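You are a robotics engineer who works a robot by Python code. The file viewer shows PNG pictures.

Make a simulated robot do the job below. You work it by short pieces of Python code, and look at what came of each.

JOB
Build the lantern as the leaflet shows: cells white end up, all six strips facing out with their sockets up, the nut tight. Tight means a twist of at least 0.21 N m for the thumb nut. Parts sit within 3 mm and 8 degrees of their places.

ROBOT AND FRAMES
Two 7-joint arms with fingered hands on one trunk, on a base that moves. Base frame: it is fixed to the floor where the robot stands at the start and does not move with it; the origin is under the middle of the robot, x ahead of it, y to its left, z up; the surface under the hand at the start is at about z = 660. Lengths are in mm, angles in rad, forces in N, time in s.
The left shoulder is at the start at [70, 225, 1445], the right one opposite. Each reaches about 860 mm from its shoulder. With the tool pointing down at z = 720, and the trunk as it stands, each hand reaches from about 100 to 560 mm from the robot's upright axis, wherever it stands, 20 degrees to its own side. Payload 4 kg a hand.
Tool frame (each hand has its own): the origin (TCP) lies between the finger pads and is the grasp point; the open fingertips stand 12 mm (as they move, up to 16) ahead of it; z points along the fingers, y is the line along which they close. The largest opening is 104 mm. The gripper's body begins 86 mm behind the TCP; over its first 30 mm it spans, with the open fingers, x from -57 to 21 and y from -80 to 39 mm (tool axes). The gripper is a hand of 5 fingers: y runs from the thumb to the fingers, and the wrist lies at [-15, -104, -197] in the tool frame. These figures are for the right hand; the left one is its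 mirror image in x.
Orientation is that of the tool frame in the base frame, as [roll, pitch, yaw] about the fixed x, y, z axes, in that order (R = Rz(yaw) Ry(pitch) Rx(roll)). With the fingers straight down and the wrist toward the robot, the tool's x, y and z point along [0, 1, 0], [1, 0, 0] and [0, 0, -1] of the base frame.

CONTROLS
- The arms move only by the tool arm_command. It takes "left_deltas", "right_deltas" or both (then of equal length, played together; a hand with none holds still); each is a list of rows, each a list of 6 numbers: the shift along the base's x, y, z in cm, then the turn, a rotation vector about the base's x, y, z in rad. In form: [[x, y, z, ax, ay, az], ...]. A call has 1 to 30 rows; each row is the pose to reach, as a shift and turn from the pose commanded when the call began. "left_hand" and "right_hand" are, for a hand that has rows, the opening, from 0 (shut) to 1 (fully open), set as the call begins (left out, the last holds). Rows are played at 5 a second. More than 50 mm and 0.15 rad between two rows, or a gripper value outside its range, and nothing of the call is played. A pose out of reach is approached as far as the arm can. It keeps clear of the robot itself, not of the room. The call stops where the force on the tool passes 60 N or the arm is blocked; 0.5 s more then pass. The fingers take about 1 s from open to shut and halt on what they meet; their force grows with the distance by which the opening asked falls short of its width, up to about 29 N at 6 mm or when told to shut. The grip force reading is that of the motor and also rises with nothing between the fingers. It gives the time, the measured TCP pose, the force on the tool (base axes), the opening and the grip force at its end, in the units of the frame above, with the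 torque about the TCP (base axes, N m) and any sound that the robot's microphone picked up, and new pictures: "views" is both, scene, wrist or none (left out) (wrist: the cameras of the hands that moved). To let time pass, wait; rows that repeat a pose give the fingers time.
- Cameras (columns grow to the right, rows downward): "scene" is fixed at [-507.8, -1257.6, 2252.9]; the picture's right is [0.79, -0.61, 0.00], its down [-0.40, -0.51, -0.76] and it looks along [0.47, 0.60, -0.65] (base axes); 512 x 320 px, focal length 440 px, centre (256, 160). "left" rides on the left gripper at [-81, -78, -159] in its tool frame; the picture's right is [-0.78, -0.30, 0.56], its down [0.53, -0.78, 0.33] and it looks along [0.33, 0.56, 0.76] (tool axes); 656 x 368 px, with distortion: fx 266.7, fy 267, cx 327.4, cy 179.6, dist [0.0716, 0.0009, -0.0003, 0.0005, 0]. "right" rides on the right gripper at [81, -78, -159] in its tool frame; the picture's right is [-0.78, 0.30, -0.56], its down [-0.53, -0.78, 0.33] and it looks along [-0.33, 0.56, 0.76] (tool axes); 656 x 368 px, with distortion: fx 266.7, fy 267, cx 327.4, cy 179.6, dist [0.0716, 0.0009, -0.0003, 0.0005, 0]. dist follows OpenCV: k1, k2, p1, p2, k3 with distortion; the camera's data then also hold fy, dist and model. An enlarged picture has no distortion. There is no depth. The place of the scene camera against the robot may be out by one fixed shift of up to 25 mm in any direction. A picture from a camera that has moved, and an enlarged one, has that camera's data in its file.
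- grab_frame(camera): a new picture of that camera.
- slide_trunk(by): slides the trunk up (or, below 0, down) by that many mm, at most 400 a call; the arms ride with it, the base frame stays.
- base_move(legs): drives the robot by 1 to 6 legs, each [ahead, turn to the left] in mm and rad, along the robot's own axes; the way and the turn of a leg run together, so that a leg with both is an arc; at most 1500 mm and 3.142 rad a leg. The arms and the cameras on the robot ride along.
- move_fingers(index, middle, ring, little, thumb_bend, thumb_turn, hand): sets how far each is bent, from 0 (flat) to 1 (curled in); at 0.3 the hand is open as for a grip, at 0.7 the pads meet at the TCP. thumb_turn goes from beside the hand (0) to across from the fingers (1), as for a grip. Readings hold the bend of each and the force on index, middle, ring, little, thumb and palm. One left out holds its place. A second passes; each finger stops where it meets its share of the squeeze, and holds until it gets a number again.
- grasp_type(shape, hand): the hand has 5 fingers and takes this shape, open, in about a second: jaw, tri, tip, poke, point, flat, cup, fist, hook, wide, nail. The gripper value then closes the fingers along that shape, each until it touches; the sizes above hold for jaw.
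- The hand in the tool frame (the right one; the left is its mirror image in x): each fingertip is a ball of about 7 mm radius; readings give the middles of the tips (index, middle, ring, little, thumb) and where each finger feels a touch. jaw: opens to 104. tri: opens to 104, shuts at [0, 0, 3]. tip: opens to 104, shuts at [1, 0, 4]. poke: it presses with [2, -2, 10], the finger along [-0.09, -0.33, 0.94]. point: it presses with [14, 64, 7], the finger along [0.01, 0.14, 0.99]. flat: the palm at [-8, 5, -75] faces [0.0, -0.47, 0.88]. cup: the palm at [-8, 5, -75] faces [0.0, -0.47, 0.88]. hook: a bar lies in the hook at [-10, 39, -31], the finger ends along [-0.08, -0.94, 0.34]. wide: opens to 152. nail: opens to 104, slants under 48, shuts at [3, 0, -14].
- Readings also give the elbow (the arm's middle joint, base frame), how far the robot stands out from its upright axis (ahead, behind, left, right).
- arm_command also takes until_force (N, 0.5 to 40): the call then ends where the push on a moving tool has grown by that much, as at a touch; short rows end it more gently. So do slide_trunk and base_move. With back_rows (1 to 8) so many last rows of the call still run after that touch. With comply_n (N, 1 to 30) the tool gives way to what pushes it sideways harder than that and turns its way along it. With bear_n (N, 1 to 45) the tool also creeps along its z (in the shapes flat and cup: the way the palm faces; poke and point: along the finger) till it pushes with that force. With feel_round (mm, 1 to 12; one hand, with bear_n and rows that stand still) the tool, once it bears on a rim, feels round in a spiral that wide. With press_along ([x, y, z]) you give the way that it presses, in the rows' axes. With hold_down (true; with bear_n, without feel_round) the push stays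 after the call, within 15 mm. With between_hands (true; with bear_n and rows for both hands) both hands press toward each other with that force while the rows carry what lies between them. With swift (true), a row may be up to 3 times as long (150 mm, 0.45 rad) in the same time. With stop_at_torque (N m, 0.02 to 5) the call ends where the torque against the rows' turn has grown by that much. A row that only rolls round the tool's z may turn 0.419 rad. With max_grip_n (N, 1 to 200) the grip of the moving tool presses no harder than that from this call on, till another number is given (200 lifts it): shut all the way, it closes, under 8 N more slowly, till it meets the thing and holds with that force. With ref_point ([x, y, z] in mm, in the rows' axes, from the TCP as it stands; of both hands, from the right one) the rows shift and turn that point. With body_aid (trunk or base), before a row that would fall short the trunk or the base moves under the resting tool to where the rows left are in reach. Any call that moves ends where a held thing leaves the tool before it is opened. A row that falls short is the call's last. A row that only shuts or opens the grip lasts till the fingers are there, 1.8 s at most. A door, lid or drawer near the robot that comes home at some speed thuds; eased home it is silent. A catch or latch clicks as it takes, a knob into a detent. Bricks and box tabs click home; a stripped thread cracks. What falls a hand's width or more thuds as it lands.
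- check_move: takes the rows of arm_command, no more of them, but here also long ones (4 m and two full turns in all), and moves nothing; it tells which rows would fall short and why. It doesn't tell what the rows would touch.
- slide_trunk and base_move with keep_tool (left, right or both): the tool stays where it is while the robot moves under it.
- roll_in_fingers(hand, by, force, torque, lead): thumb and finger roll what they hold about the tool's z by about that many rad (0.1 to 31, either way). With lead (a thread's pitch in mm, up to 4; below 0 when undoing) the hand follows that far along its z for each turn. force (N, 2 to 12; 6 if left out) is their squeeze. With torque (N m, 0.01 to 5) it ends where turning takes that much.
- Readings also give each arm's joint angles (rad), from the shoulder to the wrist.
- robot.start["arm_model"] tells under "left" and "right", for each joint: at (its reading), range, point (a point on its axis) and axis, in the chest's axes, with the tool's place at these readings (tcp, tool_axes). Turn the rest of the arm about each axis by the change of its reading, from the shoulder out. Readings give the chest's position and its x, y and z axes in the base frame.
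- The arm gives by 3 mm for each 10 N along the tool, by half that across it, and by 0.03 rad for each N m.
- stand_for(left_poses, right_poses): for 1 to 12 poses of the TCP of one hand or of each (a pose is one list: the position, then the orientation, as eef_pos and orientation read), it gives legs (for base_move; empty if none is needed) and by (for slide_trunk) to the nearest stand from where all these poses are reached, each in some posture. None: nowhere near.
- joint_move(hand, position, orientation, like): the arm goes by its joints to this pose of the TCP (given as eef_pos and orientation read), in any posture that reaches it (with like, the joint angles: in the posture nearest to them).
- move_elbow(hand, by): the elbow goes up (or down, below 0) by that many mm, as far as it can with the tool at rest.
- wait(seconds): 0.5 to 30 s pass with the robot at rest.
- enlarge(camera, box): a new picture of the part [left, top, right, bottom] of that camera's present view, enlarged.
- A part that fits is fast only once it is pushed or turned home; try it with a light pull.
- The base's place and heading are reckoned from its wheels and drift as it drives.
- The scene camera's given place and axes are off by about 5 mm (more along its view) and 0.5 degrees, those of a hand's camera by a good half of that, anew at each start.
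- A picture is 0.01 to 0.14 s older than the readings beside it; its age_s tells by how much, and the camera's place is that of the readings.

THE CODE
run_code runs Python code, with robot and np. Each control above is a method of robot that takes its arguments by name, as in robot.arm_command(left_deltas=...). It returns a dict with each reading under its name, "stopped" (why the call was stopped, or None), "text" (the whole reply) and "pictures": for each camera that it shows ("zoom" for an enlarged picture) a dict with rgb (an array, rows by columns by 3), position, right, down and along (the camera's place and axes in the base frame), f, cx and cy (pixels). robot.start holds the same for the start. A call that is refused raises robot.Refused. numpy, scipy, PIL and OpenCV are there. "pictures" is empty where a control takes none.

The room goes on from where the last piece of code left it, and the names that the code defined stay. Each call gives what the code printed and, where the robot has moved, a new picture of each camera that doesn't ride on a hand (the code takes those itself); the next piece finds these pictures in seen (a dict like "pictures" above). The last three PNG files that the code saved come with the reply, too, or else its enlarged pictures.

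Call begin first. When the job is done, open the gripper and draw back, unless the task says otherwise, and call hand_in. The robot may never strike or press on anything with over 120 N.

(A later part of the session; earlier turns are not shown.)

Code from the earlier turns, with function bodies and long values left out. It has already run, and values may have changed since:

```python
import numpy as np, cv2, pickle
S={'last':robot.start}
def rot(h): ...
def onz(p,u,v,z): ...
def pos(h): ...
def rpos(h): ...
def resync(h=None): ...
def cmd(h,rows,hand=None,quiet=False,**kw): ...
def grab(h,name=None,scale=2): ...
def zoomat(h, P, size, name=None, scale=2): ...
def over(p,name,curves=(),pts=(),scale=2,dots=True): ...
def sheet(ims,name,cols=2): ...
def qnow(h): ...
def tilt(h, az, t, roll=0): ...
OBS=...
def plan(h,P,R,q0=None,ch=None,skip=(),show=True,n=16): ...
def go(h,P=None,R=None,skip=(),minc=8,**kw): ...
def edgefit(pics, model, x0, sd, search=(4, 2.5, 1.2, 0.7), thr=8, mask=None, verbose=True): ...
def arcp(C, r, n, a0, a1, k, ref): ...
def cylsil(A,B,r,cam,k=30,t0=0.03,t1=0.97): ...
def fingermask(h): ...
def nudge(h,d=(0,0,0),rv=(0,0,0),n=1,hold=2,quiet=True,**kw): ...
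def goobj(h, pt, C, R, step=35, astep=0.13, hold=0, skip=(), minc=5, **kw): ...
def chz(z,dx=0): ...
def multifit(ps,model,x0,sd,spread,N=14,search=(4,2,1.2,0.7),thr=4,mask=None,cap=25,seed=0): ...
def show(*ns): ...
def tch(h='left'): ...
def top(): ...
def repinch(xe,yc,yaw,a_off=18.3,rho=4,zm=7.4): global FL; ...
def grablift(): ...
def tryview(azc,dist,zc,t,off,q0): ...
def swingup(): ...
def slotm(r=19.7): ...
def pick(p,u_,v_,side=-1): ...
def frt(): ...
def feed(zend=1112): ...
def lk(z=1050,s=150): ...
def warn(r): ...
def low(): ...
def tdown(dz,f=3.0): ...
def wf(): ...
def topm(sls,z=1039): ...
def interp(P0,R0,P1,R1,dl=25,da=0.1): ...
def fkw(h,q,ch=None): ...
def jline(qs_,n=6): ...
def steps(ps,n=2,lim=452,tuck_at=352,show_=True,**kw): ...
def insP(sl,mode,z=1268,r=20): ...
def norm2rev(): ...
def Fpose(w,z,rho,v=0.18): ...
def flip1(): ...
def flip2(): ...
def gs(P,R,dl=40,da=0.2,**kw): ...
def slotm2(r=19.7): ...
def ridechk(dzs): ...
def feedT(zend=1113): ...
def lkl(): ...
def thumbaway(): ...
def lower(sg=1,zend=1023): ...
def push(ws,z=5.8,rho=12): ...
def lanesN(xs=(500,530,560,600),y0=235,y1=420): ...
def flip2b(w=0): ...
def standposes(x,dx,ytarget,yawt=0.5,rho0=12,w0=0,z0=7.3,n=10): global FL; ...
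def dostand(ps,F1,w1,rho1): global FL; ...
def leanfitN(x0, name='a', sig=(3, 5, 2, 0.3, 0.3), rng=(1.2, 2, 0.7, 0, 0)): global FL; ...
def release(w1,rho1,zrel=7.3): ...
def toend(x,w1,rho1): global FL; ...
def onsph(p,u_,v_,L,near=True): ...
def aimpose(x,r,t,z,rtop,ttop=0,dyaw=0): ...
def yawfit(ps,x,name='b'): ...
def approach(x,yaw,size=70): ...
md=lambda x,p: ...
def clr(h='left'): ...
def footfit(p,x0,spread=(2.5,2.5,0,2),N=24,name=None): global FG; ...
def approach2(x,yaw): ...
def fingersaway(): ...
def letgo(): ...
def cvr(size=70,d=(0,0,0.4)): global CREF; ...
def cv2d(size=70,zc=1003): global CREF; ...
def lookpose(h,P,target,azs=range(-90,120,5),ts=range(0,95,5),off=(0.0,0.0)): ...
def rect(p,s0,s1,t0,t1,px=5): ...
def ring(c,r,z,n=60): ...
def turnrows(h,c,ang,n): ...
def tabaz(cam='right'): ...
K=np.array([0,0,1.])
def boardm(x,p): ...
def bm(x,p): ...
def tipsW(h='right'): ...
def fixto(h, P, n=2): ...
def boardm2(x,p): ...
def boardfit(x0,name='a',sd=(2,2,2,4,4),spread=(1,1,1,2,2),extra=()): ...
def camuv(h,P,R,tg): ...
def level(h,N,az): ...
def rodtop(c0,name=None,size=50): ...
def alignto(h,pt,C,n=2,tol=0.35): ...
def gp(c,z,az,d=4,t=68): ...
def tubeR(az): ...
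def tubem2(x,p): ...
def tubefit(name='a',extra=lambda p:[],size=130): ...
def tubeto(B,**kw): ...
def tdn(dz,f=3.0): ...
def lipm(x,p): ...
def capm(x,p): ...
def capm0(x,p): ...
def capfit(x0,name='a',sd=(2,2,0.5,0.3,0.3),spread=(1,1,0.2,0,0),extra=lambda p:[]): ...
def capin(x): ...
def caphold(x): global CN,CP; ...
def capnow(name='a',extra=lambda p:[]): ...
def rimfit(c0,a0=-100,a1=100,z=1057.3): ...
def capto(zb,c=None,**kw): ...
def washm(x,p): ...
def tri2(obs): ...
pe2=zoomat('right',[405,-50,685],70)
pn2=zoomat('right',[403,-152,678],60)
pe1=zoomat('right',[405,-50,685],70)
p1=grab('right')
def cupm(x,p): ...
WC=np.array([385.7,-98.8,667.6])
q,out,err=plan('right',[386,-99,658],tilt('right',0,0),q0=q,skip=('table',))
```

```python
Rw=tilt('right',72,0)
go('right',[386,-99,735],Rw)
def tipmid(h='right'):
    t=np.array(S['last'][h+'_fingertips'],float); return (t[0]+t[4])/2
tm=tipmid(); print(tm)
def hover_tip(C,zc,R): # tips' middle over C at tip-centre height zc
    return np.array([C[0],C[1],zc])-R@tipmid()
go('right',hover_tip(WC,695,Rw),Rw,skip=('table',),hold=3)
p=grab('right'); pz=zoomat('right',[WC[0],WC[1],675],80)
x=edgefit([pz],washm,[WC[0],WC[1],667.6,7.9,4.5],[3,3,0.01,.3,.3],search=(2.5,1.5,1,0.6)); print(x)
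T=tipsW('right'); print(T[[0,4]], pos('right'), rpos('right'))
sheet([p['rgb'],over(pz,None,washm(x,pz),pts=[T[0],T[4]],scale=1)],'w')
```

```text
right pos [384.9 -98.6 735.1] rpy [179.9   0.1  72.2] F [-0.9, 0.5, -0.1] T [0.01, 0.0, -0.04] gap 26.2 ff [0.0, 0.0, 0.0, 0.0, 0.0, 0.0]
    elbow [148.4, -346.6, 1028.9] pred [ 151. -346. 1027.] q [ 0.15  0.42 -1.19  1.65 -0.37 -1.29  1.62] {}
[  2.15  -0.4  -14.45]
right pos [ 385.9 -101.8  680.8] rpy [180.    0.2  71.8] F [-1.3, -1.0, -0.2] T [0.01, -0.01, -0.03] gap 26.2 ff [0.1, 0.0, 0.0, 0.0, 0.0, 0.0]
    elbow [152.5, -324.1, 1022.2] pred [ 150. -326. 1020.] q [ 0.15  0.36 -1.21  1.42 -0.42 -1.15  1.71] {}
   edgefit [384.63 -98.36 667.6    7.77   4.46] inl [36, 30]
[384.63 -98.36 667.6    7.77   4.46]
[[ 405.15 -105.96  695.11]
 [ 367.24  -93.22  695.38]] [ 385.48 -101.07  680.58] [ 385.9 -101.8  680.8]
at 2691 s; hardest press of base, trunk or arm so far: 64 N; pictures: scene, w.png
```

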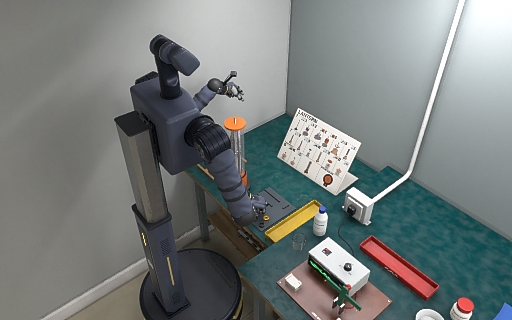

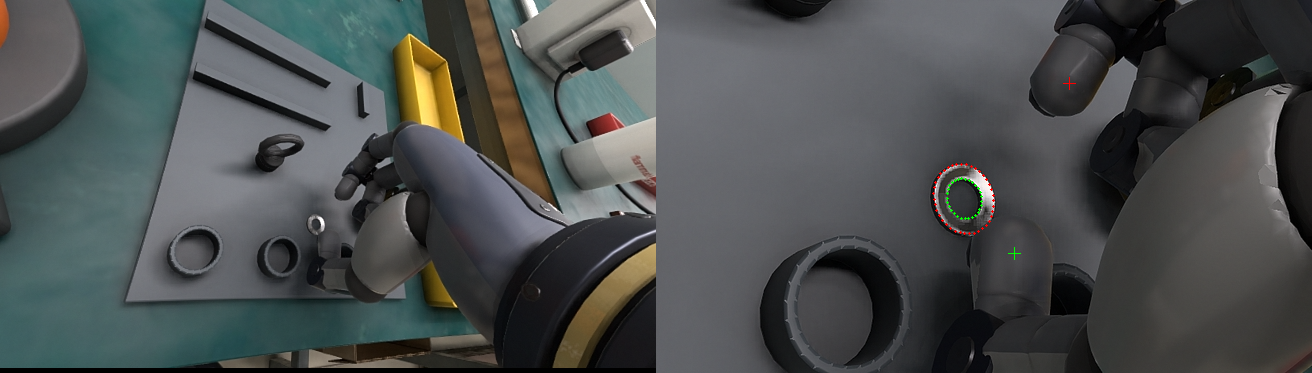

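```python
WC=np.array([385.0,-98.5,667.6])
go('right',hover_tip(WC+Rw[:,1]*0.7,679,Rw),Rw,skip=('table',),hold=3,until_force=3)
p=grab('right'); pz=zoomat('right',[WC[0],WC[1],670],60)
x=edgefit([pz],washm,[WC[0],WC[1],667.6,7.9,4.5],[3,3,0.01,.3,.3],search=(2.5,1.5,1,0.6)); print(x)
T=tipsW('right'); print(T[[0,4]], pos('right'), rpos('right'))
Tp=pos('right')+np.array(S['last']['right_fingertips'])[[0,4]]@rot('right').T
print('rel',(np.r_[x[:2],667.6]-Tp.mean(0))@rot('right'))
sheet([p['rgb'],over(pz,None,washm(x,pz),pts=list(Tp),scale=1)],'w')
```

```text
right pos [ 386.4 -100.2  665.1] rpy [-179.9    0.1   72. ] F [-0.3, 0.6, -0.2] T [-0.02, 0.01, -0.01] gap 26.2 ff [0.0, 0.1, 0.1, 0.0, 0.0, 0.0]
    elbow [149.8, -317.4, 1020.9] pred [ 152. -318. 1018.] q [ 0.15  0.33 -1.21  1.35 -0.43 -1.1   1.73] {}
   edgefit [385.61 -99.24 667.6    7.8    4.45] inl [37, 27]
[385.61 -99.24 667.6    7.8    4.45]
[[ 405.7  -104.35  679.35]
 [ 367.76  -91.68  679.75]] [ 385.51 -100.8   664.62] [ 386.4 -100.2  665.1]
rel [-0.64  0.   11.47]
at 2693 s; hardest press of base, trunk or arm so far: 64 N; pictures: scene, w.png
```

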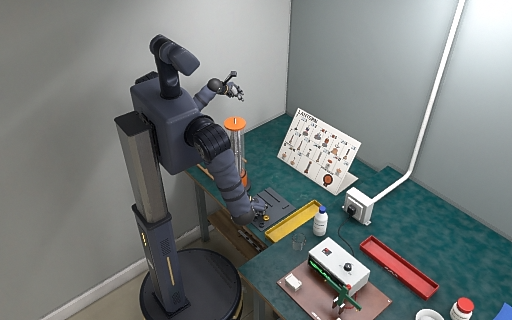

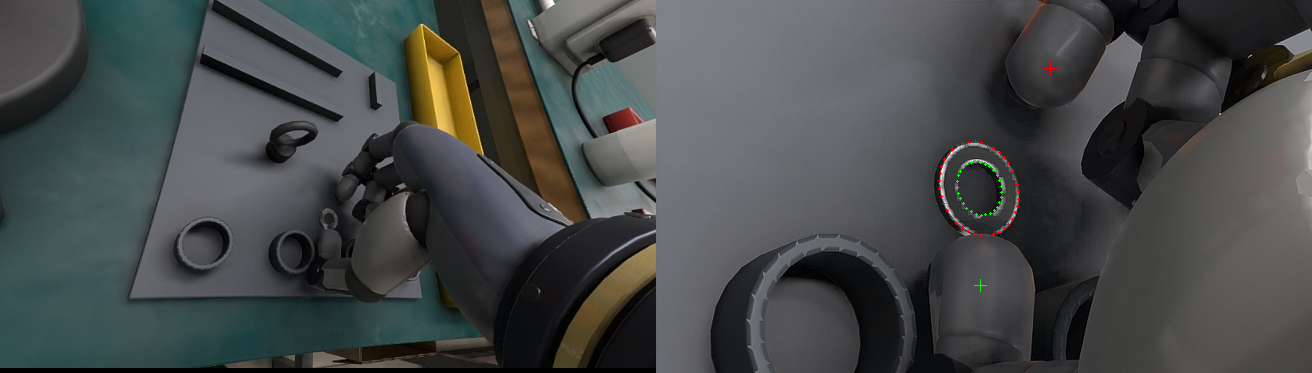

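```python
nudge('right',Rw[:,0]*-0.4+np.array([0,0,-1.5]),n=1,hold=1)
r=cmd('right',[[0]*6]*6,bear_n=3,quiet=False); tch('right'); print(tipsW('right')[[0,4]])
print(r['text'][:400])
pz=zoomat('right',[WC[0],WC[1],670],60); sheet([pz['rgb']],'w',cols=1)
```

```text
right pos [ 385.  -101.1  659. ] rpy [-180.     0.1   72. ] F [0.0, -1.5, 3.2] T [0.03, -0.02, -0.01] gap 26.0 ff [2.5, 0.0, 0.0, 0.1, 0.3, 0.0]
   tips [[2.0, 19.6, -14.3], [-9.2, -4.0, -47.6]] [2.3, -20.4, -14.6] touch [[6.1, 14.5, -7.2], None, None, None, None] ff [2.5, 0.0, 0.0, 0.1, 0.3, 0.0]
[[ 404.27 -105.24  673.28]
 [ 366.33  -92.57  673.61]]
clock: 2694.4
left_eef_pos: [610.3, 320.5, 1040.6]
left_orientation: [3.137, 0.701, 2.654]
left_ft_force: [-0.2, -0.2, 0.0]
left_mean force: [0.07, 0.27, -0.11]
left_wrist_torque: [-0.01, -0.02, -0.03]
left_finger_gap: 32.3
left_finger_force: 0.0
left_shape: tri
left_bend: [0.58, 0.58, 0.95, 0.96, 0.57, 1.0]
left_finger forces: [0.1, 0.0, 0.1, 0.1, 0.0, 0.1]
left_fingertips: [[-8.4, 22.0, 3.9], [9
at 2694 s; hardest press of base, trunk or arm so far: 64 N; pictures: scene, w.png
```

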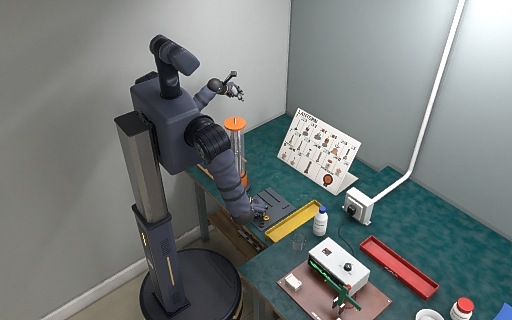

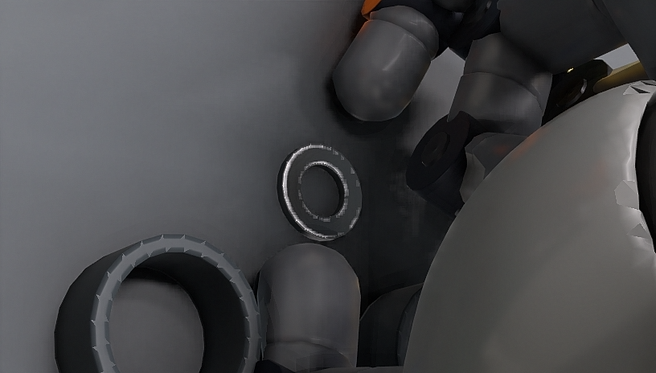

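```python
r=cmd('right',[[0]*6]*10,hand=0,bear_n=3,max_grip_n=5,quiet=False); tch('right'); print(tipsW('right')[[0,4]])
pz=zoomat('right',[WC[0],WC[1],670],50); sheet([pz['rgb']],'w',cols=1)
```

```text
right pos [ 385.5 -100.1  658.3] rpy [-180.     0.    72.2] F [0.5, -0.6, 2.9] T [0.02, 0.0, 0.04] gap 9.9 ff [8.4, 0.0, 0.0, 0.0, 6.6, 0.1]
   tips [[2.8, 11.0, -14.2], [-9.9, -3.2, -55.8]] [3.9, -13.6, -15.4] touch [[1.4, 7.1, -7.7], None, None, None, [-0.4, -9.4, -6.8]] ff [8.4, 0.0, 0.0, 0.0, 6.6, 0.1]
[[ 396.84 -100.8   672.49]
 [ 373.75  -92.23  673.71]]
at 2697 s; hardest press of base, trunk or arm so far: 64 N; pictures: scene, w.png
```

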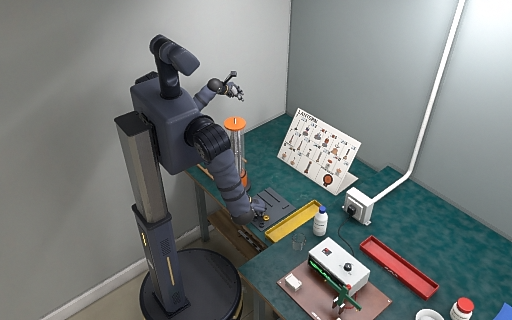

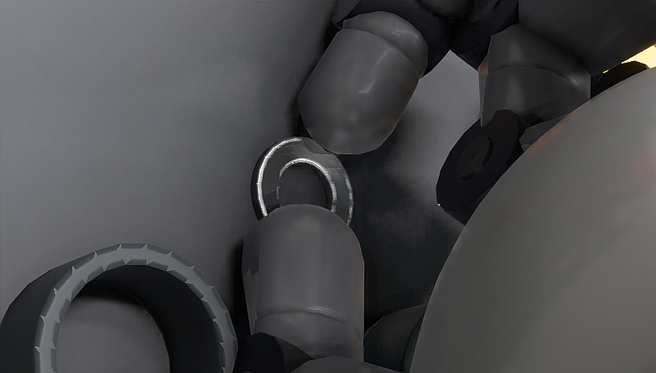

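```python
resync('right')
r=nudge('right',(0,0,32),n=4,hold=2,quiet=False); tch('right')
def washT(x,p): # washer in the tool frame: centre xyz, tilt a,b
    C=p['tcp']+p['R']@x[:3]; n=p['R']@np.array([x[3],x[4],-1.]); 
    return [arcp(C,7.8,n,0,360,50,p['position']),arcp(C,4.45,n,0,360,40,p['position'])]
Cw=pos('right')+rot('right')@np.array([1,-1,-9.])
pz=zoomat('right',Cw,40); p=grab('right'); sheet([p['rgb'],pz['rgb']],'w')
```

```text
right pos [ 385.  -101.3  690.1] rpy [-179.8    0.1   72.1] F [0.5, 0.1, -0.3] T [-0.03, -0.04, -0.01] gap 9.4 ff [5.3, 0.1, 0.0, 0.0, 5.3, 0.0]
   tips [[2.8, 11.3, -14.1], [-9.0, -3.0, -56.4]] [3.9, -13.6, -15.4] touch [[0.2, 6.5, -8.3], None, None, None, [0.1, -9.6, -8.2]] ff [5.3, 0.1, 0.0, 0.0, 5.3, 0.0]
at 2698 s; hardest press of base, trunk or arm so far: 64 N; pictures: scene, w.png
```

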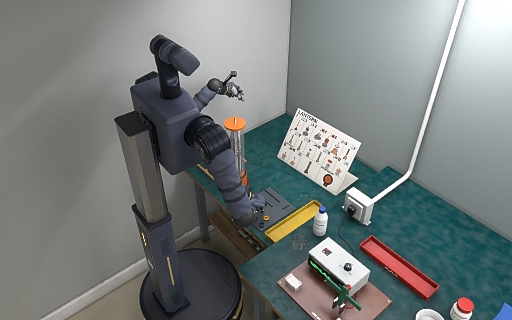

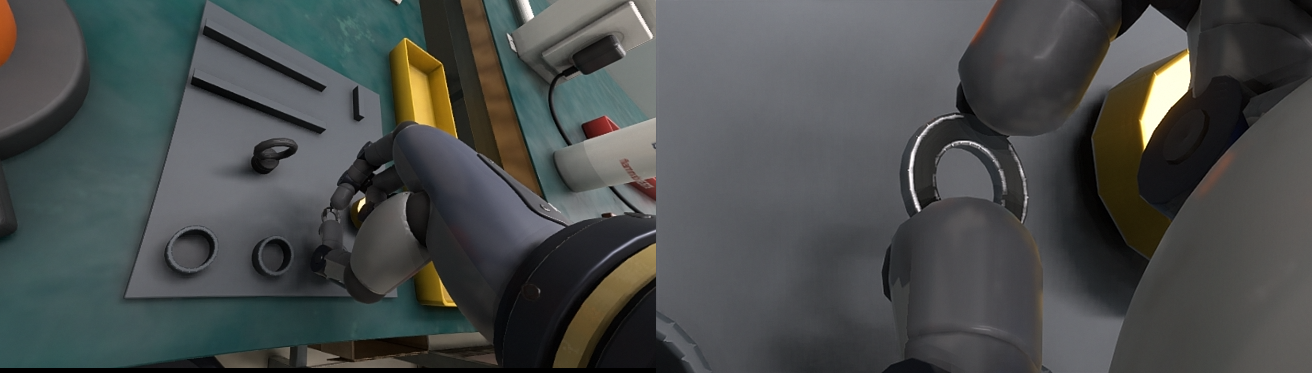

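```python
m=fingermask('right')
def washT(x,p): # washer's top face in the tool frame: centre xyz, tilt a,b
    C=p['tcp']+p['R']@x[:3]; n=p['R']@np.array([x[3],x[4],-1.]); 
    return [arcp(C,7.7,n,-110,-10,16,p['position']+p['R'][:,1]*0),arcp(C,7.7,n,0,360,50,p['position']),arcp(C,4.6,n,0,360,40,p['position'])][1:]
xw=multifit([pz],washT,[0.2,-1.5,-9.0,0,0],[1.5,1.5,0.7,0.15,0.15],[0.7,0.7,0.3,0.05,0.05],N=10,search=(1.2,0.8,0.5),mask=m)
sheet([over(pz,None,washT(xw,pz),scale=2)],'w',cols=1)
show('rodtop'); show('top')
q=qnow('right')
q,out,err=plan('right',[400,-120,800],tilt('right',110,0),q0=q)
c=chz(1441)
q,out,err=plan('right',[420,-100,1130],tilt('right',150,0),q0=q,ch=c)
q,out,err=plan('right',[430,125,1130],tilt('right',150,0),q0=q,ch=c)
q,out,err=plan('right',[430,125,1060],tilt('right',150,0),q0=q,ch=c,skip=('rod','cap','tube','board','core','strips'))
```

```text
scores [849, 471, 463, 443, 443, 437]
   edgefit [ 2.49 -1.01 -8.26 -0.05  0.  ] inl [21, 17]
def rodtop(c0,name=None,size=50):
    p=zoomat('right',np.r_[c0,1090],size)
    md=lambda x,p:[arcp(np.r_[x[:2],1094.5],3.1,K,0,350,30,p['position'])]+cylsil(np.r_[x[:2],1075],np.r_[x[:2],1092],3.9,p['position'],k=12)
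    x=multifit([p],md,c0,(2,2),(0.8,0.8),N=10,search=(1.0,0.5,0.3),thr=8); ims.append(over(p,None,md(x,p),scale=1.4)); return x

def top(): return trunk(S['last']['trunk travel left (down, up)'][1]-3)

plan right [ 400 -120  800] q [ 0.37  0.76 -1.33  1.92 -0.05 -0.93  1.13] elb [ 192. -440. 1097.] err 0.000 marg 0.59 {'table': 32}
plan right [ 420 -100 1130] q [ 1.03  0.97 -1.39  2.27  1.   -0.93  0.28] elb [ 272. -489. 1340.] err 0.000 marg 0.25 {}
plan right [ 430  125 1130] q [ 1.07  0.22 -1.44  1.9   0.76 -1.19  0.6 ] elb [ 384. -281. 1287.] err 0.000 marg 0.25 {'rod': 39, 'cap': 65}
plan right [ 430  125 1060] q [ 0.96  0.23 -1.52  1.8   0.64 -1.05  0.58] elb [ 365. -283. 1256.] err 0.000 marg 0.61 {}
at 2698 s; hardest press of base, trunk or arm so far: 64 N; pictures: w.png
```

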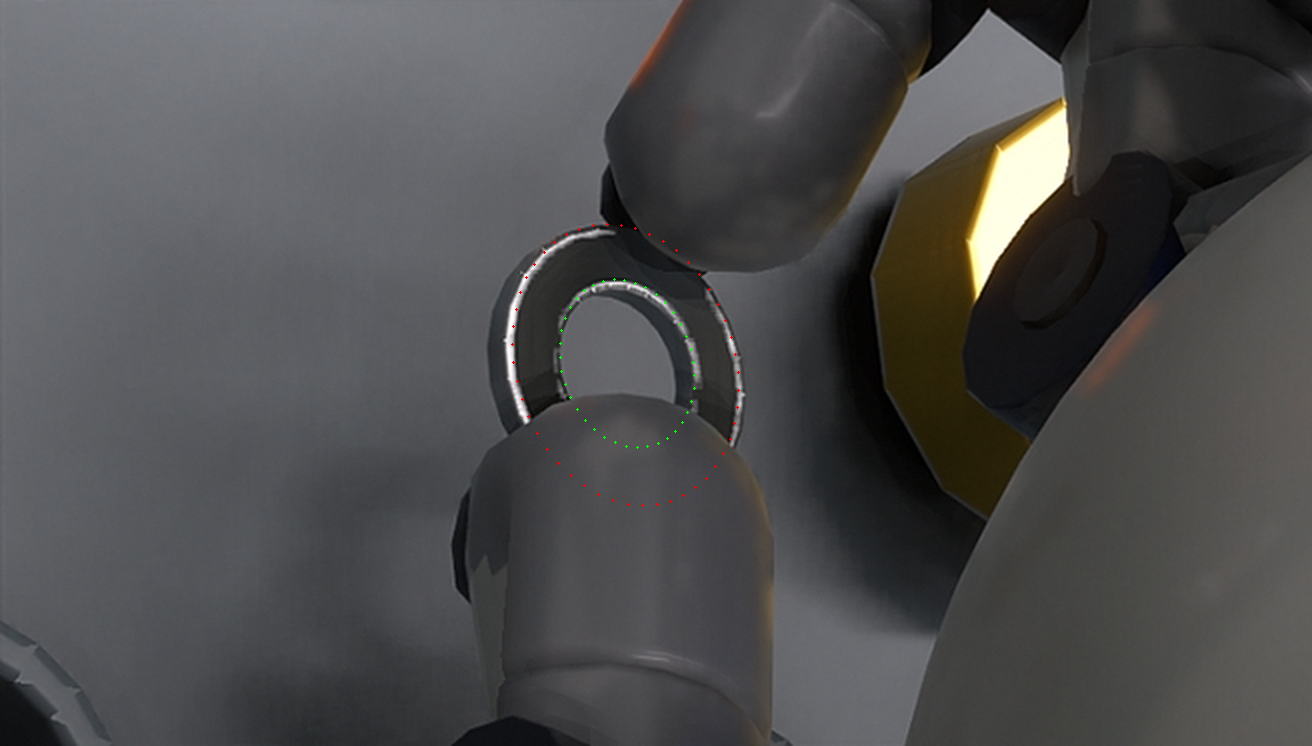

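```python
WT=np.array([2.7,-1.3,-8.6])
go('right',[390,-105,750],tilt('right',85,0),skip=('table',),step=15,astep=0.08)
go('right',[400,-120,850],tilt('right',120,0),step=20,astep=0.08); tch('right')
ridechk([110]); top(); tch('right')
go('right',[420,-100,1050],tilt('right',140,0),step=20,astep=0.08); 
go('right',[420,-60,1125],tilt('right',150,0),step=20,astep=0.08); tch('right')
```

```text
right pos [ 389.7 -106.6  749.7] rpy [-179.9    0.    84.9] F [-0.4, -0.1, -1.1] T [-0.02, -0.01, -0.02] gap 10.3 ff [3.4, 0.0, 0.0, 0.0, 3.4, 0.0]
    elbow [157.0, -377.9, 1046.4] pred [ 158. -378. 1044.] q [ 0.19  0.53 -1.23  1.74 -0.3  -1.17  1.47] {}
right pos [ 400.6 -120.7  850. ] rpy [179.9  -0.2 120. ] F [0.2, -0.5, 0.6] T [-0.02, 0.03, 0.0] gap 10.3 ff [3.4, 0.0, 0.0, 0.0, 3.2, 0.1]
    elbow [203.4, -464.6, 1128.5] pred [ 205. -463. 1128.] q [ 0.47  0.85 -1.34  2.06  0.14 -0.9   0.93] {}
   tips [[4.4, 9.8, -14.1], [-8.4, -3.5, -52.7]] [2.0, -13.8, -14.5] touch [[-0.2, 6.0, -8.2], None, None, None, [-1.5, -8.8, -6.1]] ff [3.4, 0.0, 0.0, 0.0, 3.2, 0.1]
110 [{'wall': 68}, {}]
left pos [ 611.7  320.1 1148.8] rpy [179.9  40.2 152.1] F [-0.1, -0.2, 0.8] T [0.04, -0.01, 0.02] gap 32.3 ff [0.0, 0.1, 0.1, 0.1, 0.0, 0.0]
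right pos [ 400.7 -118.7  957.3] rpy [179.9  -0.2 120. ] F [-0.1, 0.4, -0.9] T [0.02, -0.03, -0.02] gap 9.6 ff [2.8, 0.1, 0.0, 0.1, 2.8, 0.0]
   chest [27.4, -1.7, 1442.0] [-937.0, 3.0]
   tips [[3.0, 10.0, -14.7], [-8.4, -3.5, -52.7]] [3.2, -13.6, -14.4] touch [[-0.7, 6.0, -7.8], None, None, None, [0.4, -8.7, -7.0]] ff [2.8, 0.1, 0.0, 0.1, 2.8, 0.0]
right pos [ 419.2 -100.1 1050.9] rpy [179.9   0.2 140. ] F [0.6, -0.7, -0.8] T [-0.02, 0.03, 0.0] gap 9.5 ff [2.7, 0.0, 0.1, 0.0, 2.7, 0.0]
    elbow [253.1, -475.4, 1293.5] pred [ 257. -477. 1296.] q [ 0.8   0.92 -1.41  2.19  0.62 -0.88  0.52] {}
right pos [ 420.2  -60.2 1124.4] rpy [-179.8    0.   150.2] F [0.1, -0.4, 0.7] T [-0.01, 0.01, -0.02] gap 9.2 ff [2.8, 0.0, 0.2, 0.0, 2.9, 0.1]
    elbow [300.6, -454.1, 1319.5] pred [ 298. -457. 1318.] q [ 1.03  0.83 -1.4   2.24  0.91 -1.    0.38] {}
   tips [[3.0, 10.0, -14.7], [-8.4, -3.5, -52.7]] [2.2, -14.4, -15.3] touch [[-1.0, 6.2, -7.9], None, None, None, [-1.1, -8.7, -6.4]] ff [2.8, 0.0, 0.2, 0.0, 2.9, 0.1]
at 2706 s; hardest press of base, trunk or arm so far: 64 N; pictures: scene
```

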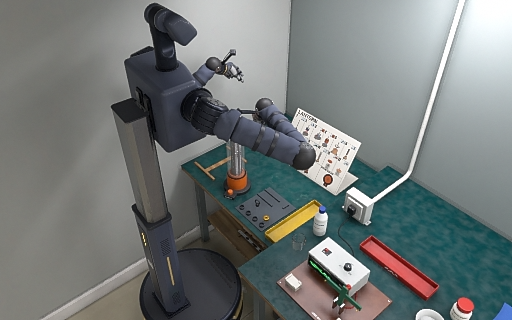

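```python
pz=zoomat('right',pos('right')+rot('right')@WT,30); m=fingermask('right')
xw=multifit([pz],washT,[2,-1.5,-8.3,0,0],[1.5,1.5,0.7,0.25,0.25],[0.7,0.7,0.3,0.15,0.15],N=14,search=(1.2,0.8,0.5),mask=m)
sheet([over(pz,None,washT(xw,pz),scale=2)],'w',cols=1); tch('right')
```

```text
scores [1023, 1020, 1019, 1018, 1015, 1010]
   edgefit [ 2.81 -2.16 -8.8   0.09 -0.05] inl [23, 20]
   tips [[3.0, 10.0, -14.7], [-8.4, -3.5, -52.7]] [2.2, -14.4, -15.3] touch [[-1.0, 6.2, -7.9], None, None, None, [-1.1, -8.7, -6.4]] ff [2.8, 0.0, 0.2, 0.0, 2.9, 0.1]
at 2706 s; hardest press of base, trunk or arm so far: 64 N; pictures: w.png
```

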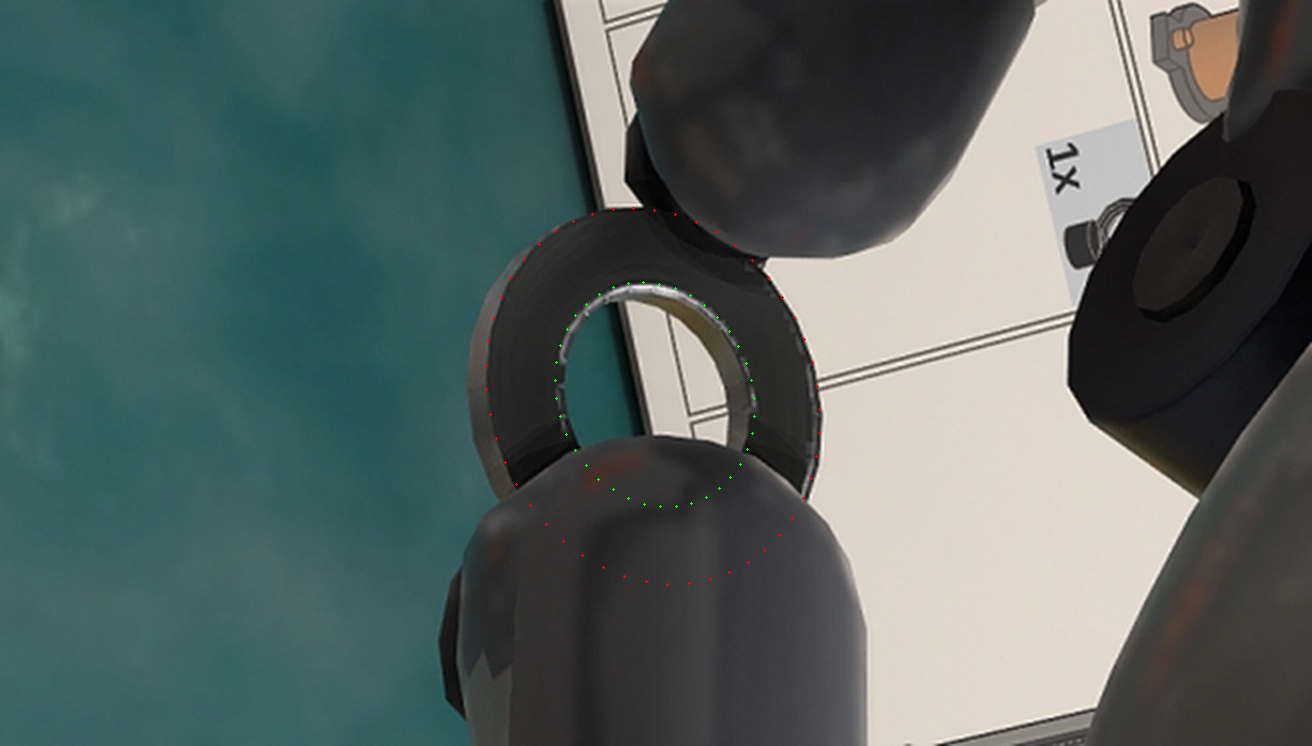

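```python
WT=np.array([2.65,-1.95,-8.5]); Rr=tilt('right',150,0)
def at(C,pt,R): return np.array(C,float)-R@np.array(pt,float)
go('right',at([430.3,125.1,1130],WT,Rr),Rr,step=18,skip=('rod',))
go('right',at([430.3,125.1,1106],WT,Rr),Rr,step=10,skip=('rod',),hold=3); tch('right')
ims=[]; rt=rodtop([430.3,125.1],size=50); print(rt)
pz=zoomat('right',pos('right')+rot('right')@WT,30); m=fingermask('right')
xw=multifit([pz],washT,[2.7,-2,-8.5,0.05,0],[1.5,1.5,0.2,0.25,0.25],[0.7,0.7,0.01,0.15,0.15],N=8,search=(1.2,0.8,0.5),mask=m)
print('washer world',pos('right')+rot('right')@xw[:3])
ims.append(over(pz,None,washT(xw,pz),scale=1.4)); sheet(ims,'w')
```

```text
right pos [ 432.6  124.8 1120.4] rpy [179.7  -0.1 150.1] F [0.2, 0.7, 0.7] T [0.03, 0.01, 0.01] gap 9.2 ff [2.7, 0.0, 0.0, 0.0, 3.0, 0.0]
    elbow [379.4, -282.8, 1278.8] pred [ 381. -281. 1282.] q [ 1.04  0.23 -1.44  1.89  0.74 -1.17  0.58] {}
right pos [ 434.5  125.5 1097.4] rpy [-179.7   -0.1  150.1] F [-0.6, -0.4, -0.1] T [-0.01, 0.0, -0.02] gap 9.2 ff [2.8, 0.0, 0.1, 0.0, 2.8, 0.0]
    elbow [376.5, -279.8, 1271.3] pred [ 372. -281. 1270.] q [ 1.02  0.22 -1.47  1.84  0.71 -1.12  0.57] {'cap': 33}
   tips [[3.0, 10.0, -14.7], [-8.4, -3.5, -52.7]] [2.2, -14.4, -15.3] touch [[-1.3, 6.1, -8.1], None, None, None, [-0.9, -8.2, -6.5]] ff [2.8, 0.0, 0.1, 0.0, 2.8, 0.0]
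   scores [846, 845, 776, 766, 763, 749]
   edgefit [429.23 124.38] inl [15, 11, 12]
[429.23 124.38]
   scores [996, 981, 980, 980, 979, 975]
   edgefit [ 2.67 -2.06 -8.56  0.1  -0.05] inl [23, 14]
washer world [ 430.5   125.05 1106.05]
at 2710 s; hardest press of base, trunk or arm so far: 64 N; pictures: scene, w.png
```

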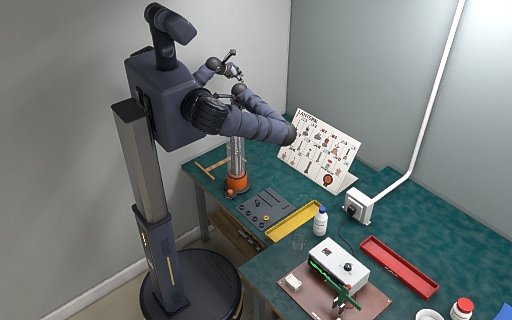

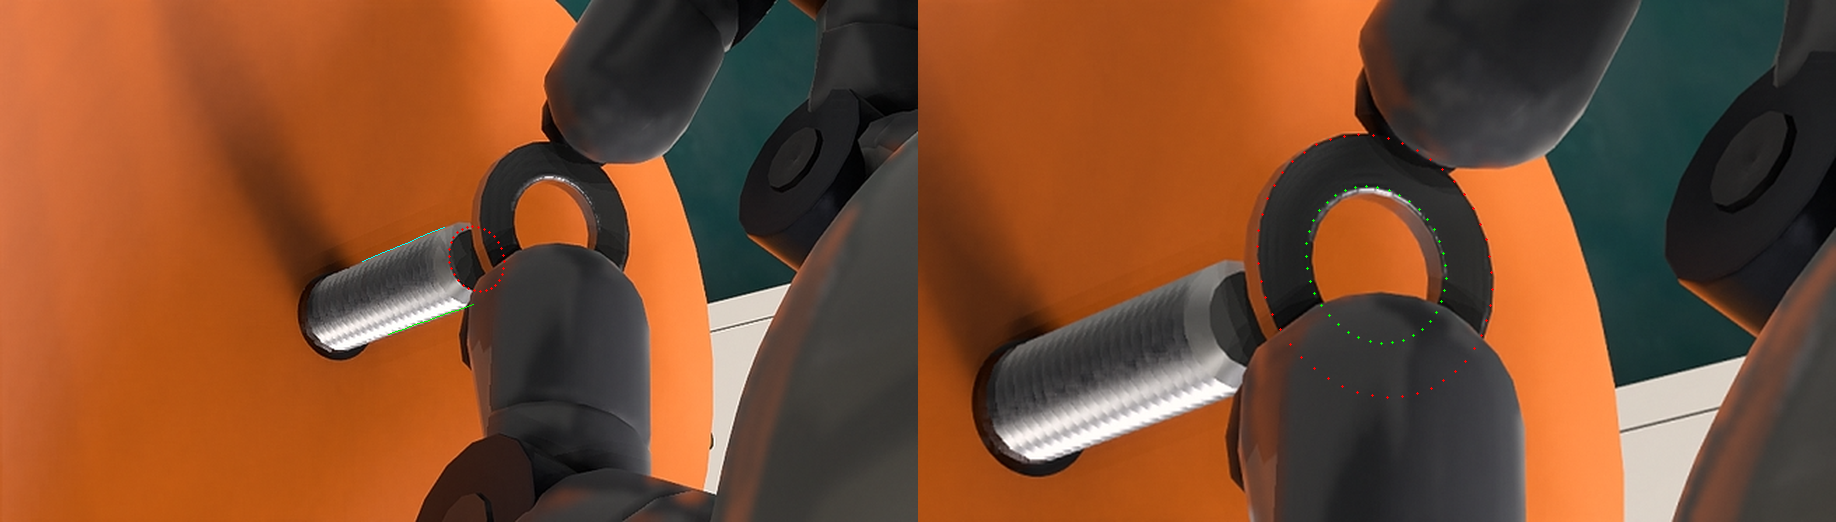

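```python
def rodmd(x,p): return [arcp(np.r_[x[:2],x[2]],2.95,K,-100,100,24,p['position'])]+cylsil(np.r_[x[:2],1072],np.r_[x[:2],x[2]-2],3.95,p['position'],k=14)
VS=[zoomat('right',[430,125,1088],50)]; ims=[]
Cw=pos('right')+rot('right')@WT
for az in (180,210):
    goobj('right',WT,Cw,tilt('right',az,0),step=10,astep=0.08,hold=3,skip=('rod',))
VS.append(zoomat('right',[430,125,1088],50)); tch('right')
for p in VS:
    x=multifit([p],rodmd,[430,125,1094],(2,2,0.01),(0.8,0.8,0),N=8,search=(1.0,0.5,0.3),thr=8); print(x,'washer',p['tcp']+p['R']@WT, p['rtcp']-p['tcp'])
x=multifit(VS,rodmd,[430,125,1094],(2,2,3),(0.8,0.8,1),N=10,search=(1.0,0.5,0.3),thr=8)
sheet([over(p,None,rodmd(x,p),scale=1.4) for p in VS],'w')
```

```text
tips [[3.0, 10.0, -14.7], [-8.4, -3.5, -52.7]] [2.2, -14.4, -15.3] touch [[-1.0, 5.6, -8.1], None, None, None, [-0.8, -8.7, -6.9]] ff [2.8, 0.1, 0.0, 0.0, 2.9, 0.0]
   scores [1177, 1177, 1177, 1177, 892, 764]
   edgefit [ 429.36  124.41 1094.  ] inl [20, 13, 14]
[ 429.36  124.41 1094.  ] washer [ 430.57  125.14 1105.99] [ 0.7   0.03 -0.07]
   scores [1143, 1142, 1142, 1142, 1142, 917]
   edgefit [ 430.67  124.21 1094.  ] inl [19, 13, 14]
[ 430.67  124.21 1094.  ] washer [ 430.58  125.23 1105.97] [ 0.17  0.54 -0.08]
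   scores [2013, 1969, 1969, 1968, 1968, 1778]
   edgefit [ 430.83  124.87 1090.  ] inl [9, 14, 14, 17, 14, 14]
at 2715 s; hardest press of base, trunk or arm so far: 64 N; pictures: scene, w.png
```

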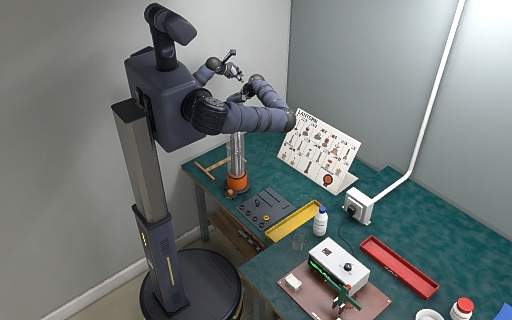

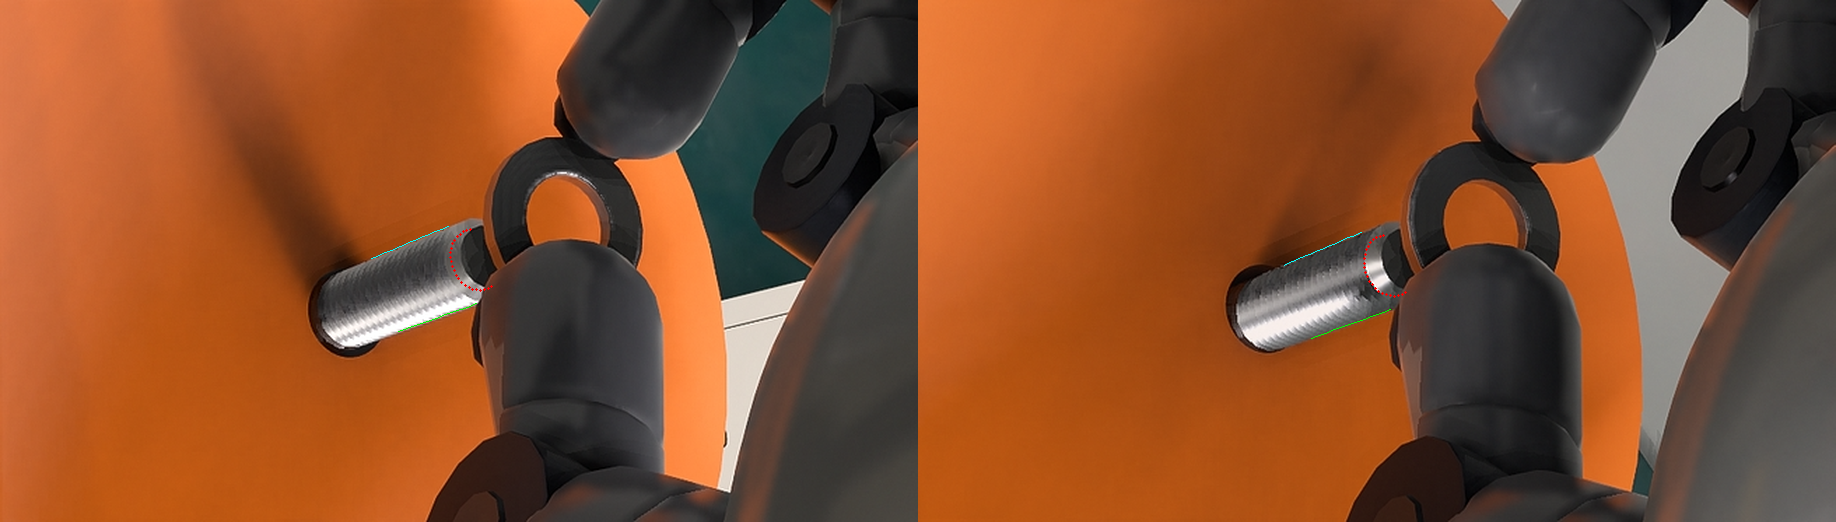

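```python
RT=np.array([430.7,124.9,1092.5]); Rr=rot('right')
ims=[]
for z in (1097,1094):
    d=np.r_[RT[:2],z]-(pos('right')+rot('right')@WT)
    r=nudge('right',d,n=4,hold=3,quiet=False); tch('right')
    ims.append(over(zoomat('right',[430.7,124.9,1093],30),None,scale=1.4))
sheet(ims,'w')
```

```text
right pos [ 432.4  129.  1089.8] rpy [ 180.     0.2 -149.9] F [0.7, -0.4, 0.7] T [-0.03, 0.02, 0.0] gap 9.2 ff [2.8, 0.0, 0.0, 0.0, 2.7, 0.0]
   tips [[3.0, 10.0, -14.7], [-8.4, -3.5, -52.7]] [2.2, -14.4, -15.3] touch [[-1.5, 6.3, -7.9], None, None, None, [-0.5, -8.4, -6.9]] ff [2.8, 0.0, 0.0, 0.0, 2.7, 0.0]
right pos [ 431.8  129.4 1085.1] rpy [ 180.     0.2 -149.9] F [-0.8, 0.0, -0.1] T [0.01, -0.04, -0.02] gap 9.2 ff [2.7, 0.0, 0.0, 0.0, 3.0, 0.1]
   tips [[3.0, 10.0, -14.7], [-8.4, -3.5, -52.7]] [2.2, -14.4, -15.3] touch [[0.3, 5.5, -8.1], None, None, None, [-0.7, -9.4, -8.3]] ff [2.7, 0.0, 0.0, 0.0, 3.0, 0.1]
at 2718 s; hardest press of base, trunk or arm so far: 64 N; pictures: scene, w.png
```

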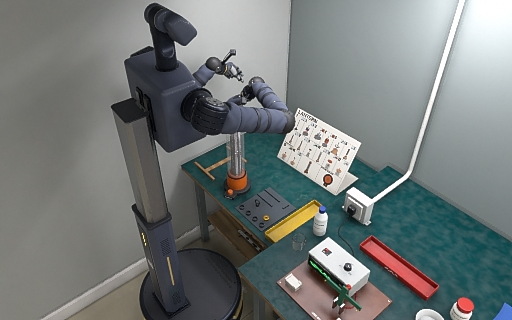

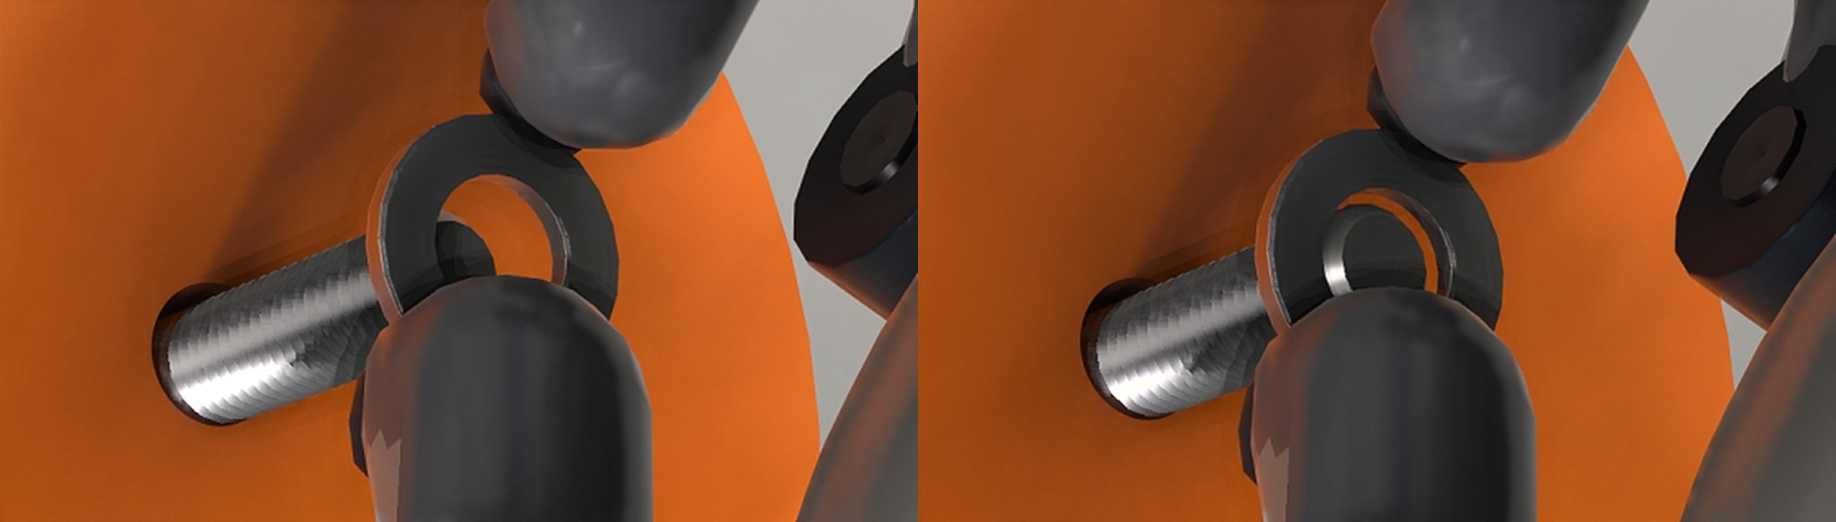

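```python
ims=[]
for z in (1091.5,1087):
    d=np.r_[0,0,z-(pos('right')+rot('right')@WT)[2]]
    r=nudge('right',d,n=4,hold=2,quiet=False); tch('right')
    ims.append(over(zoomat('right',[430.7,124.9,z],30),None,scale=1.4))
sheet(ims,'w')
```

```text
right pos [ 430.5  127.3 1084.3] rpy [ 180.     0.2 -149.9] F [0.6, -0.9, 0.5] T [0.02, -0.01, 0.04] gap 9.2 ff [2.8, 0.0, 0.0, 0.0, 2.9, 0.1]
   tips [[3.0, 10.0, -14.7], [-8.4, -3.5, -52.7]] [2.2, -14.4, -15.3] touch [[0.2, 6.0, -8.5], None, None, None, [-0.8, -9.4, -6.7]] ff [2.8, 0.0, 0.0, 0.0, 2.9, 0.1]
right pos [ 432.3  127.6 1081.1] rpy [ 180.     0.2 -149.9] F [-0.5, 0.4, -0.2] T [-0.01, -0.04, 0.01] gap 9.2 ff [2.8, 0.0, 0.0, 0.0, 2.9, 0.0]
   tips [[3.0, 10.0, -14.7], [-8.4, -3.5, -52.7]] [2.2, -14.4, -15.3] touch [[-0.5, 5.9, -8.0], None, None, None, [-1.4, -9.3, -7.6]] ff [2.8, 0.0, 0.0, 0.0, 2.9, 0.0]
at 2720 s; hardest press of base, trunk or arm so far: 64 N; pictures: scene, w.png
```

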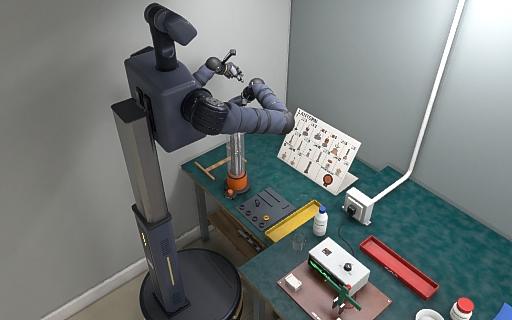

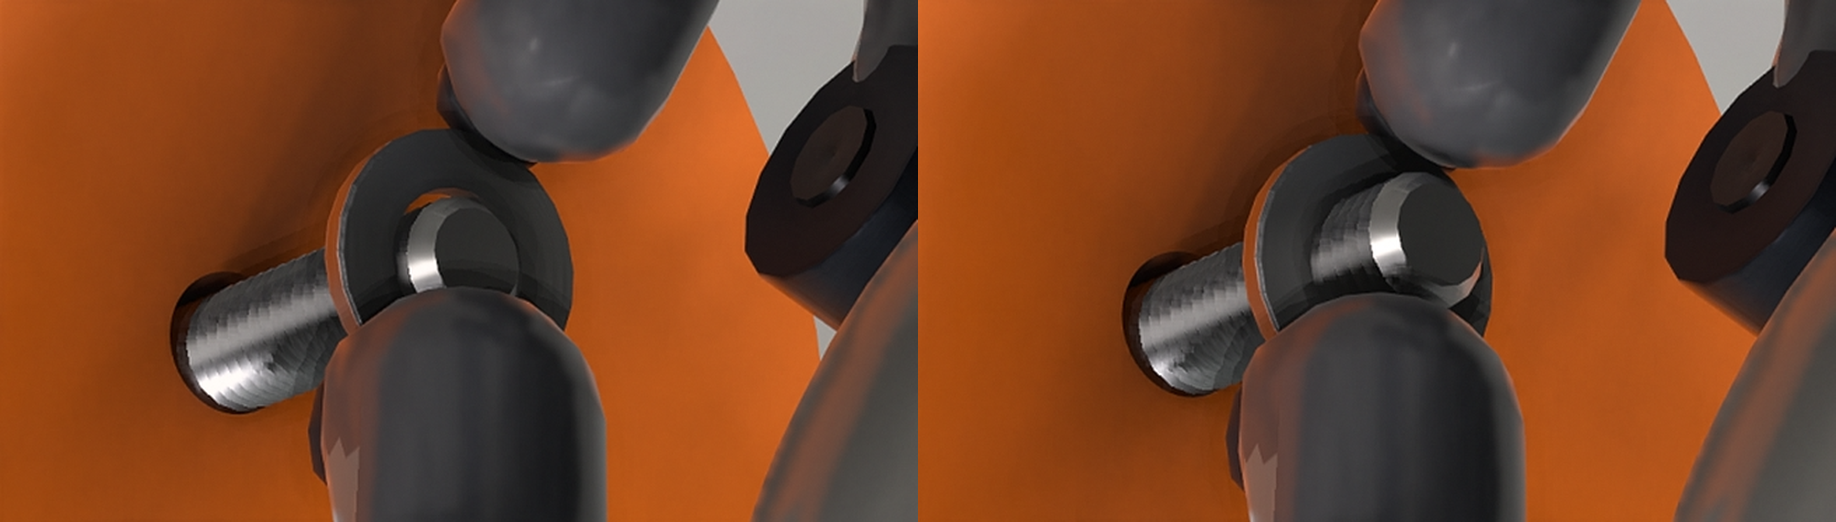

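```python
r=nudge('right',(0,0,-13),n=6,hold=1,quiet=False,until_force=2.5); tch('right')
r=nudge('right',(0,0,-7),n=10,hold=0,quiet=False,until_force=2); tch('right'); print(r['stopped'], pos('right')+rot('right')@WT)
sheet([over(zoomat('right',[430.7,124.9,1075],45),None,scale=1.4)],'w',cols=1)
```

```text
right pos [ 431.4  128.5 1065.9] rpy [ 180.     0.2 -149.9] F [-0.2, -0.3, 0.5] T [-0.01, 0.03, 0.01] gap 9.1 ff [2.5, 0.0, 0.0, 0.0, 2.5, 0.0]
   tips [[3.0, 10.0, -14.7], [-8.4, -3.5, -52.7]] [2.2, -14.4, -15.3] touch [[-0.2, 4.6, -7.9], None, None, None, [-1.2, -8.6, -7.8]] ff [2.5, 0.0, 0.0, 0.0, 2.5, 0.0]
right pos [ 432.7  127.7 1061. ] rpy [ 180.     0.2 -149.9] F [1.0, 0.1, 1.1] T [0.0, 0.01, 0.02] gap 9.3 ff [3.3, 0.0, 0.0, 0.0, 3.1, 0.0]
   STOPPED: stopped in row 10 (right hand): the force on the tool changed by as much as was asked; the commanded pose now lies on the row's line, as far along as the tool got
   tips [[3.0, 10.0, -14.7], [-8.4, -3.5, -52.7]] [2.2, -14.4, -15.3] touch [[1.5, 5.8, -8.1], None, None, None, [-1.0, -9.4, -7.0]] ff [3.3, 0.0, 0.0, 0.0, 3.1, 0.0]
stopped in row 10 (right hand): the force on the tool changed by as much as was asked; the commanded pose now lies on the row's line, as far along as the tool got [ 430.48  124.99 1069.49]
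at 2724 s; hardest press of base, trunk or arm so far: 64 N; pictures: scene, w.png
```

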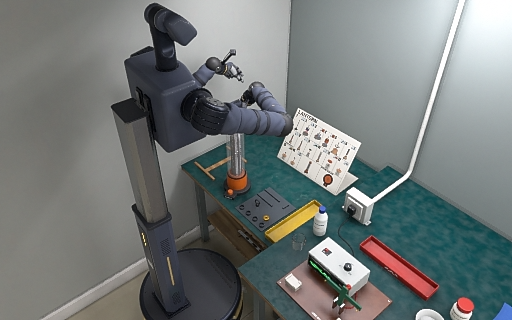

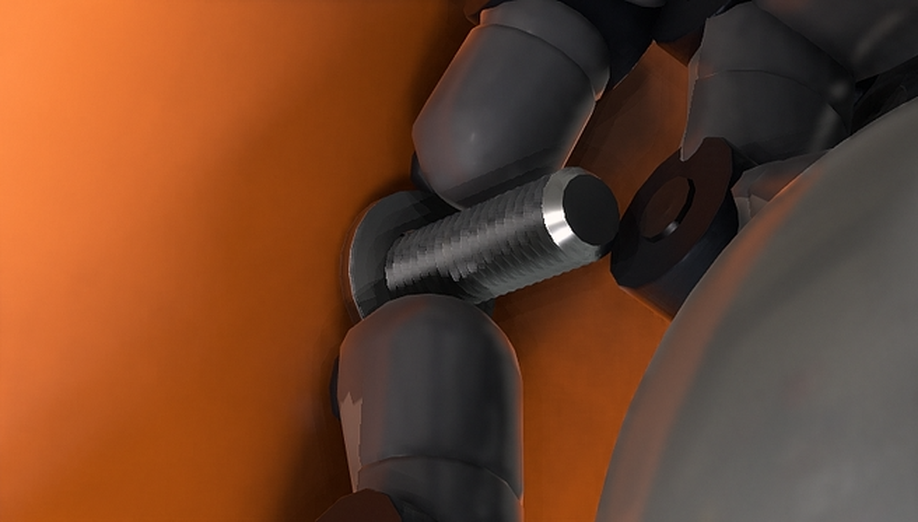

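```python
r=cmd('right',[[0,0,0.03,0,0,0],[0,0,0.06,0,0,0],[0,0,0.1,0,0,0],[0,0,0.1,0,0,0],[0,0,0.1,0,0,0]],hand=0.2); tch('right')
r=nudge('right',(0,0,55),n=8,hold=2,quiet=False,until_force=4)
ims=[over(zoomat('right',[430.7,124.9,1075],45),None,scale=1.4)]
Cw=pos('right')+rot('right')@WT
for az in (180,150): goobj('right',WT,Cw,tilt('right',az,0),step=10,astep=0.12,hold=2,skip=('rod',))
pz=zoomat('right',[430.7,124.9,1075],45)
xw=edgefit([pz],washm,[430.7,124.9,1069.5,7.8,4.45],[3,3,0.01,.3,.3],search=(2,1.5,1,0.6))
ims.append(over(pz,None,washm(xw,pz),scale=1.4)); sheet(ims,'w')
```

```text
right pos [ 432.6  127.4 1061.3] rpy [ 180.     0.2 -149.9] F [0.2, 0.3, 0.4] T [0.01, 0.01, 0.04] gap 20.8 ff [0.0, 0.1, 0.0, 0.1, 0.0, 0.0]
   tips [[2.7, 17.9, -14.1], [-9.2, -3.8, -47.1]] [2.2, -18.9, -14.9] touch None ff [0.0, 0.1, 0.0, 0.1, 0.0, 0.0]
right pos [ 431.9  127.6 1118. ] rpy [ 180.     0.2 -149.9] F [0.0, 0.3, 0.7] T [0.0, 0.0, 0.01] gap 20.8 ff [0.0, 0.0, 0.0, 0.1, 0.0, 0.1]
   edgefit [ 429.91  124.22 1069.5     7.74    4.17] inl [33, 17]
at 2732 s; hardest press of base, trunk or arm so far: 64 N; pictures: scene, w.png
```

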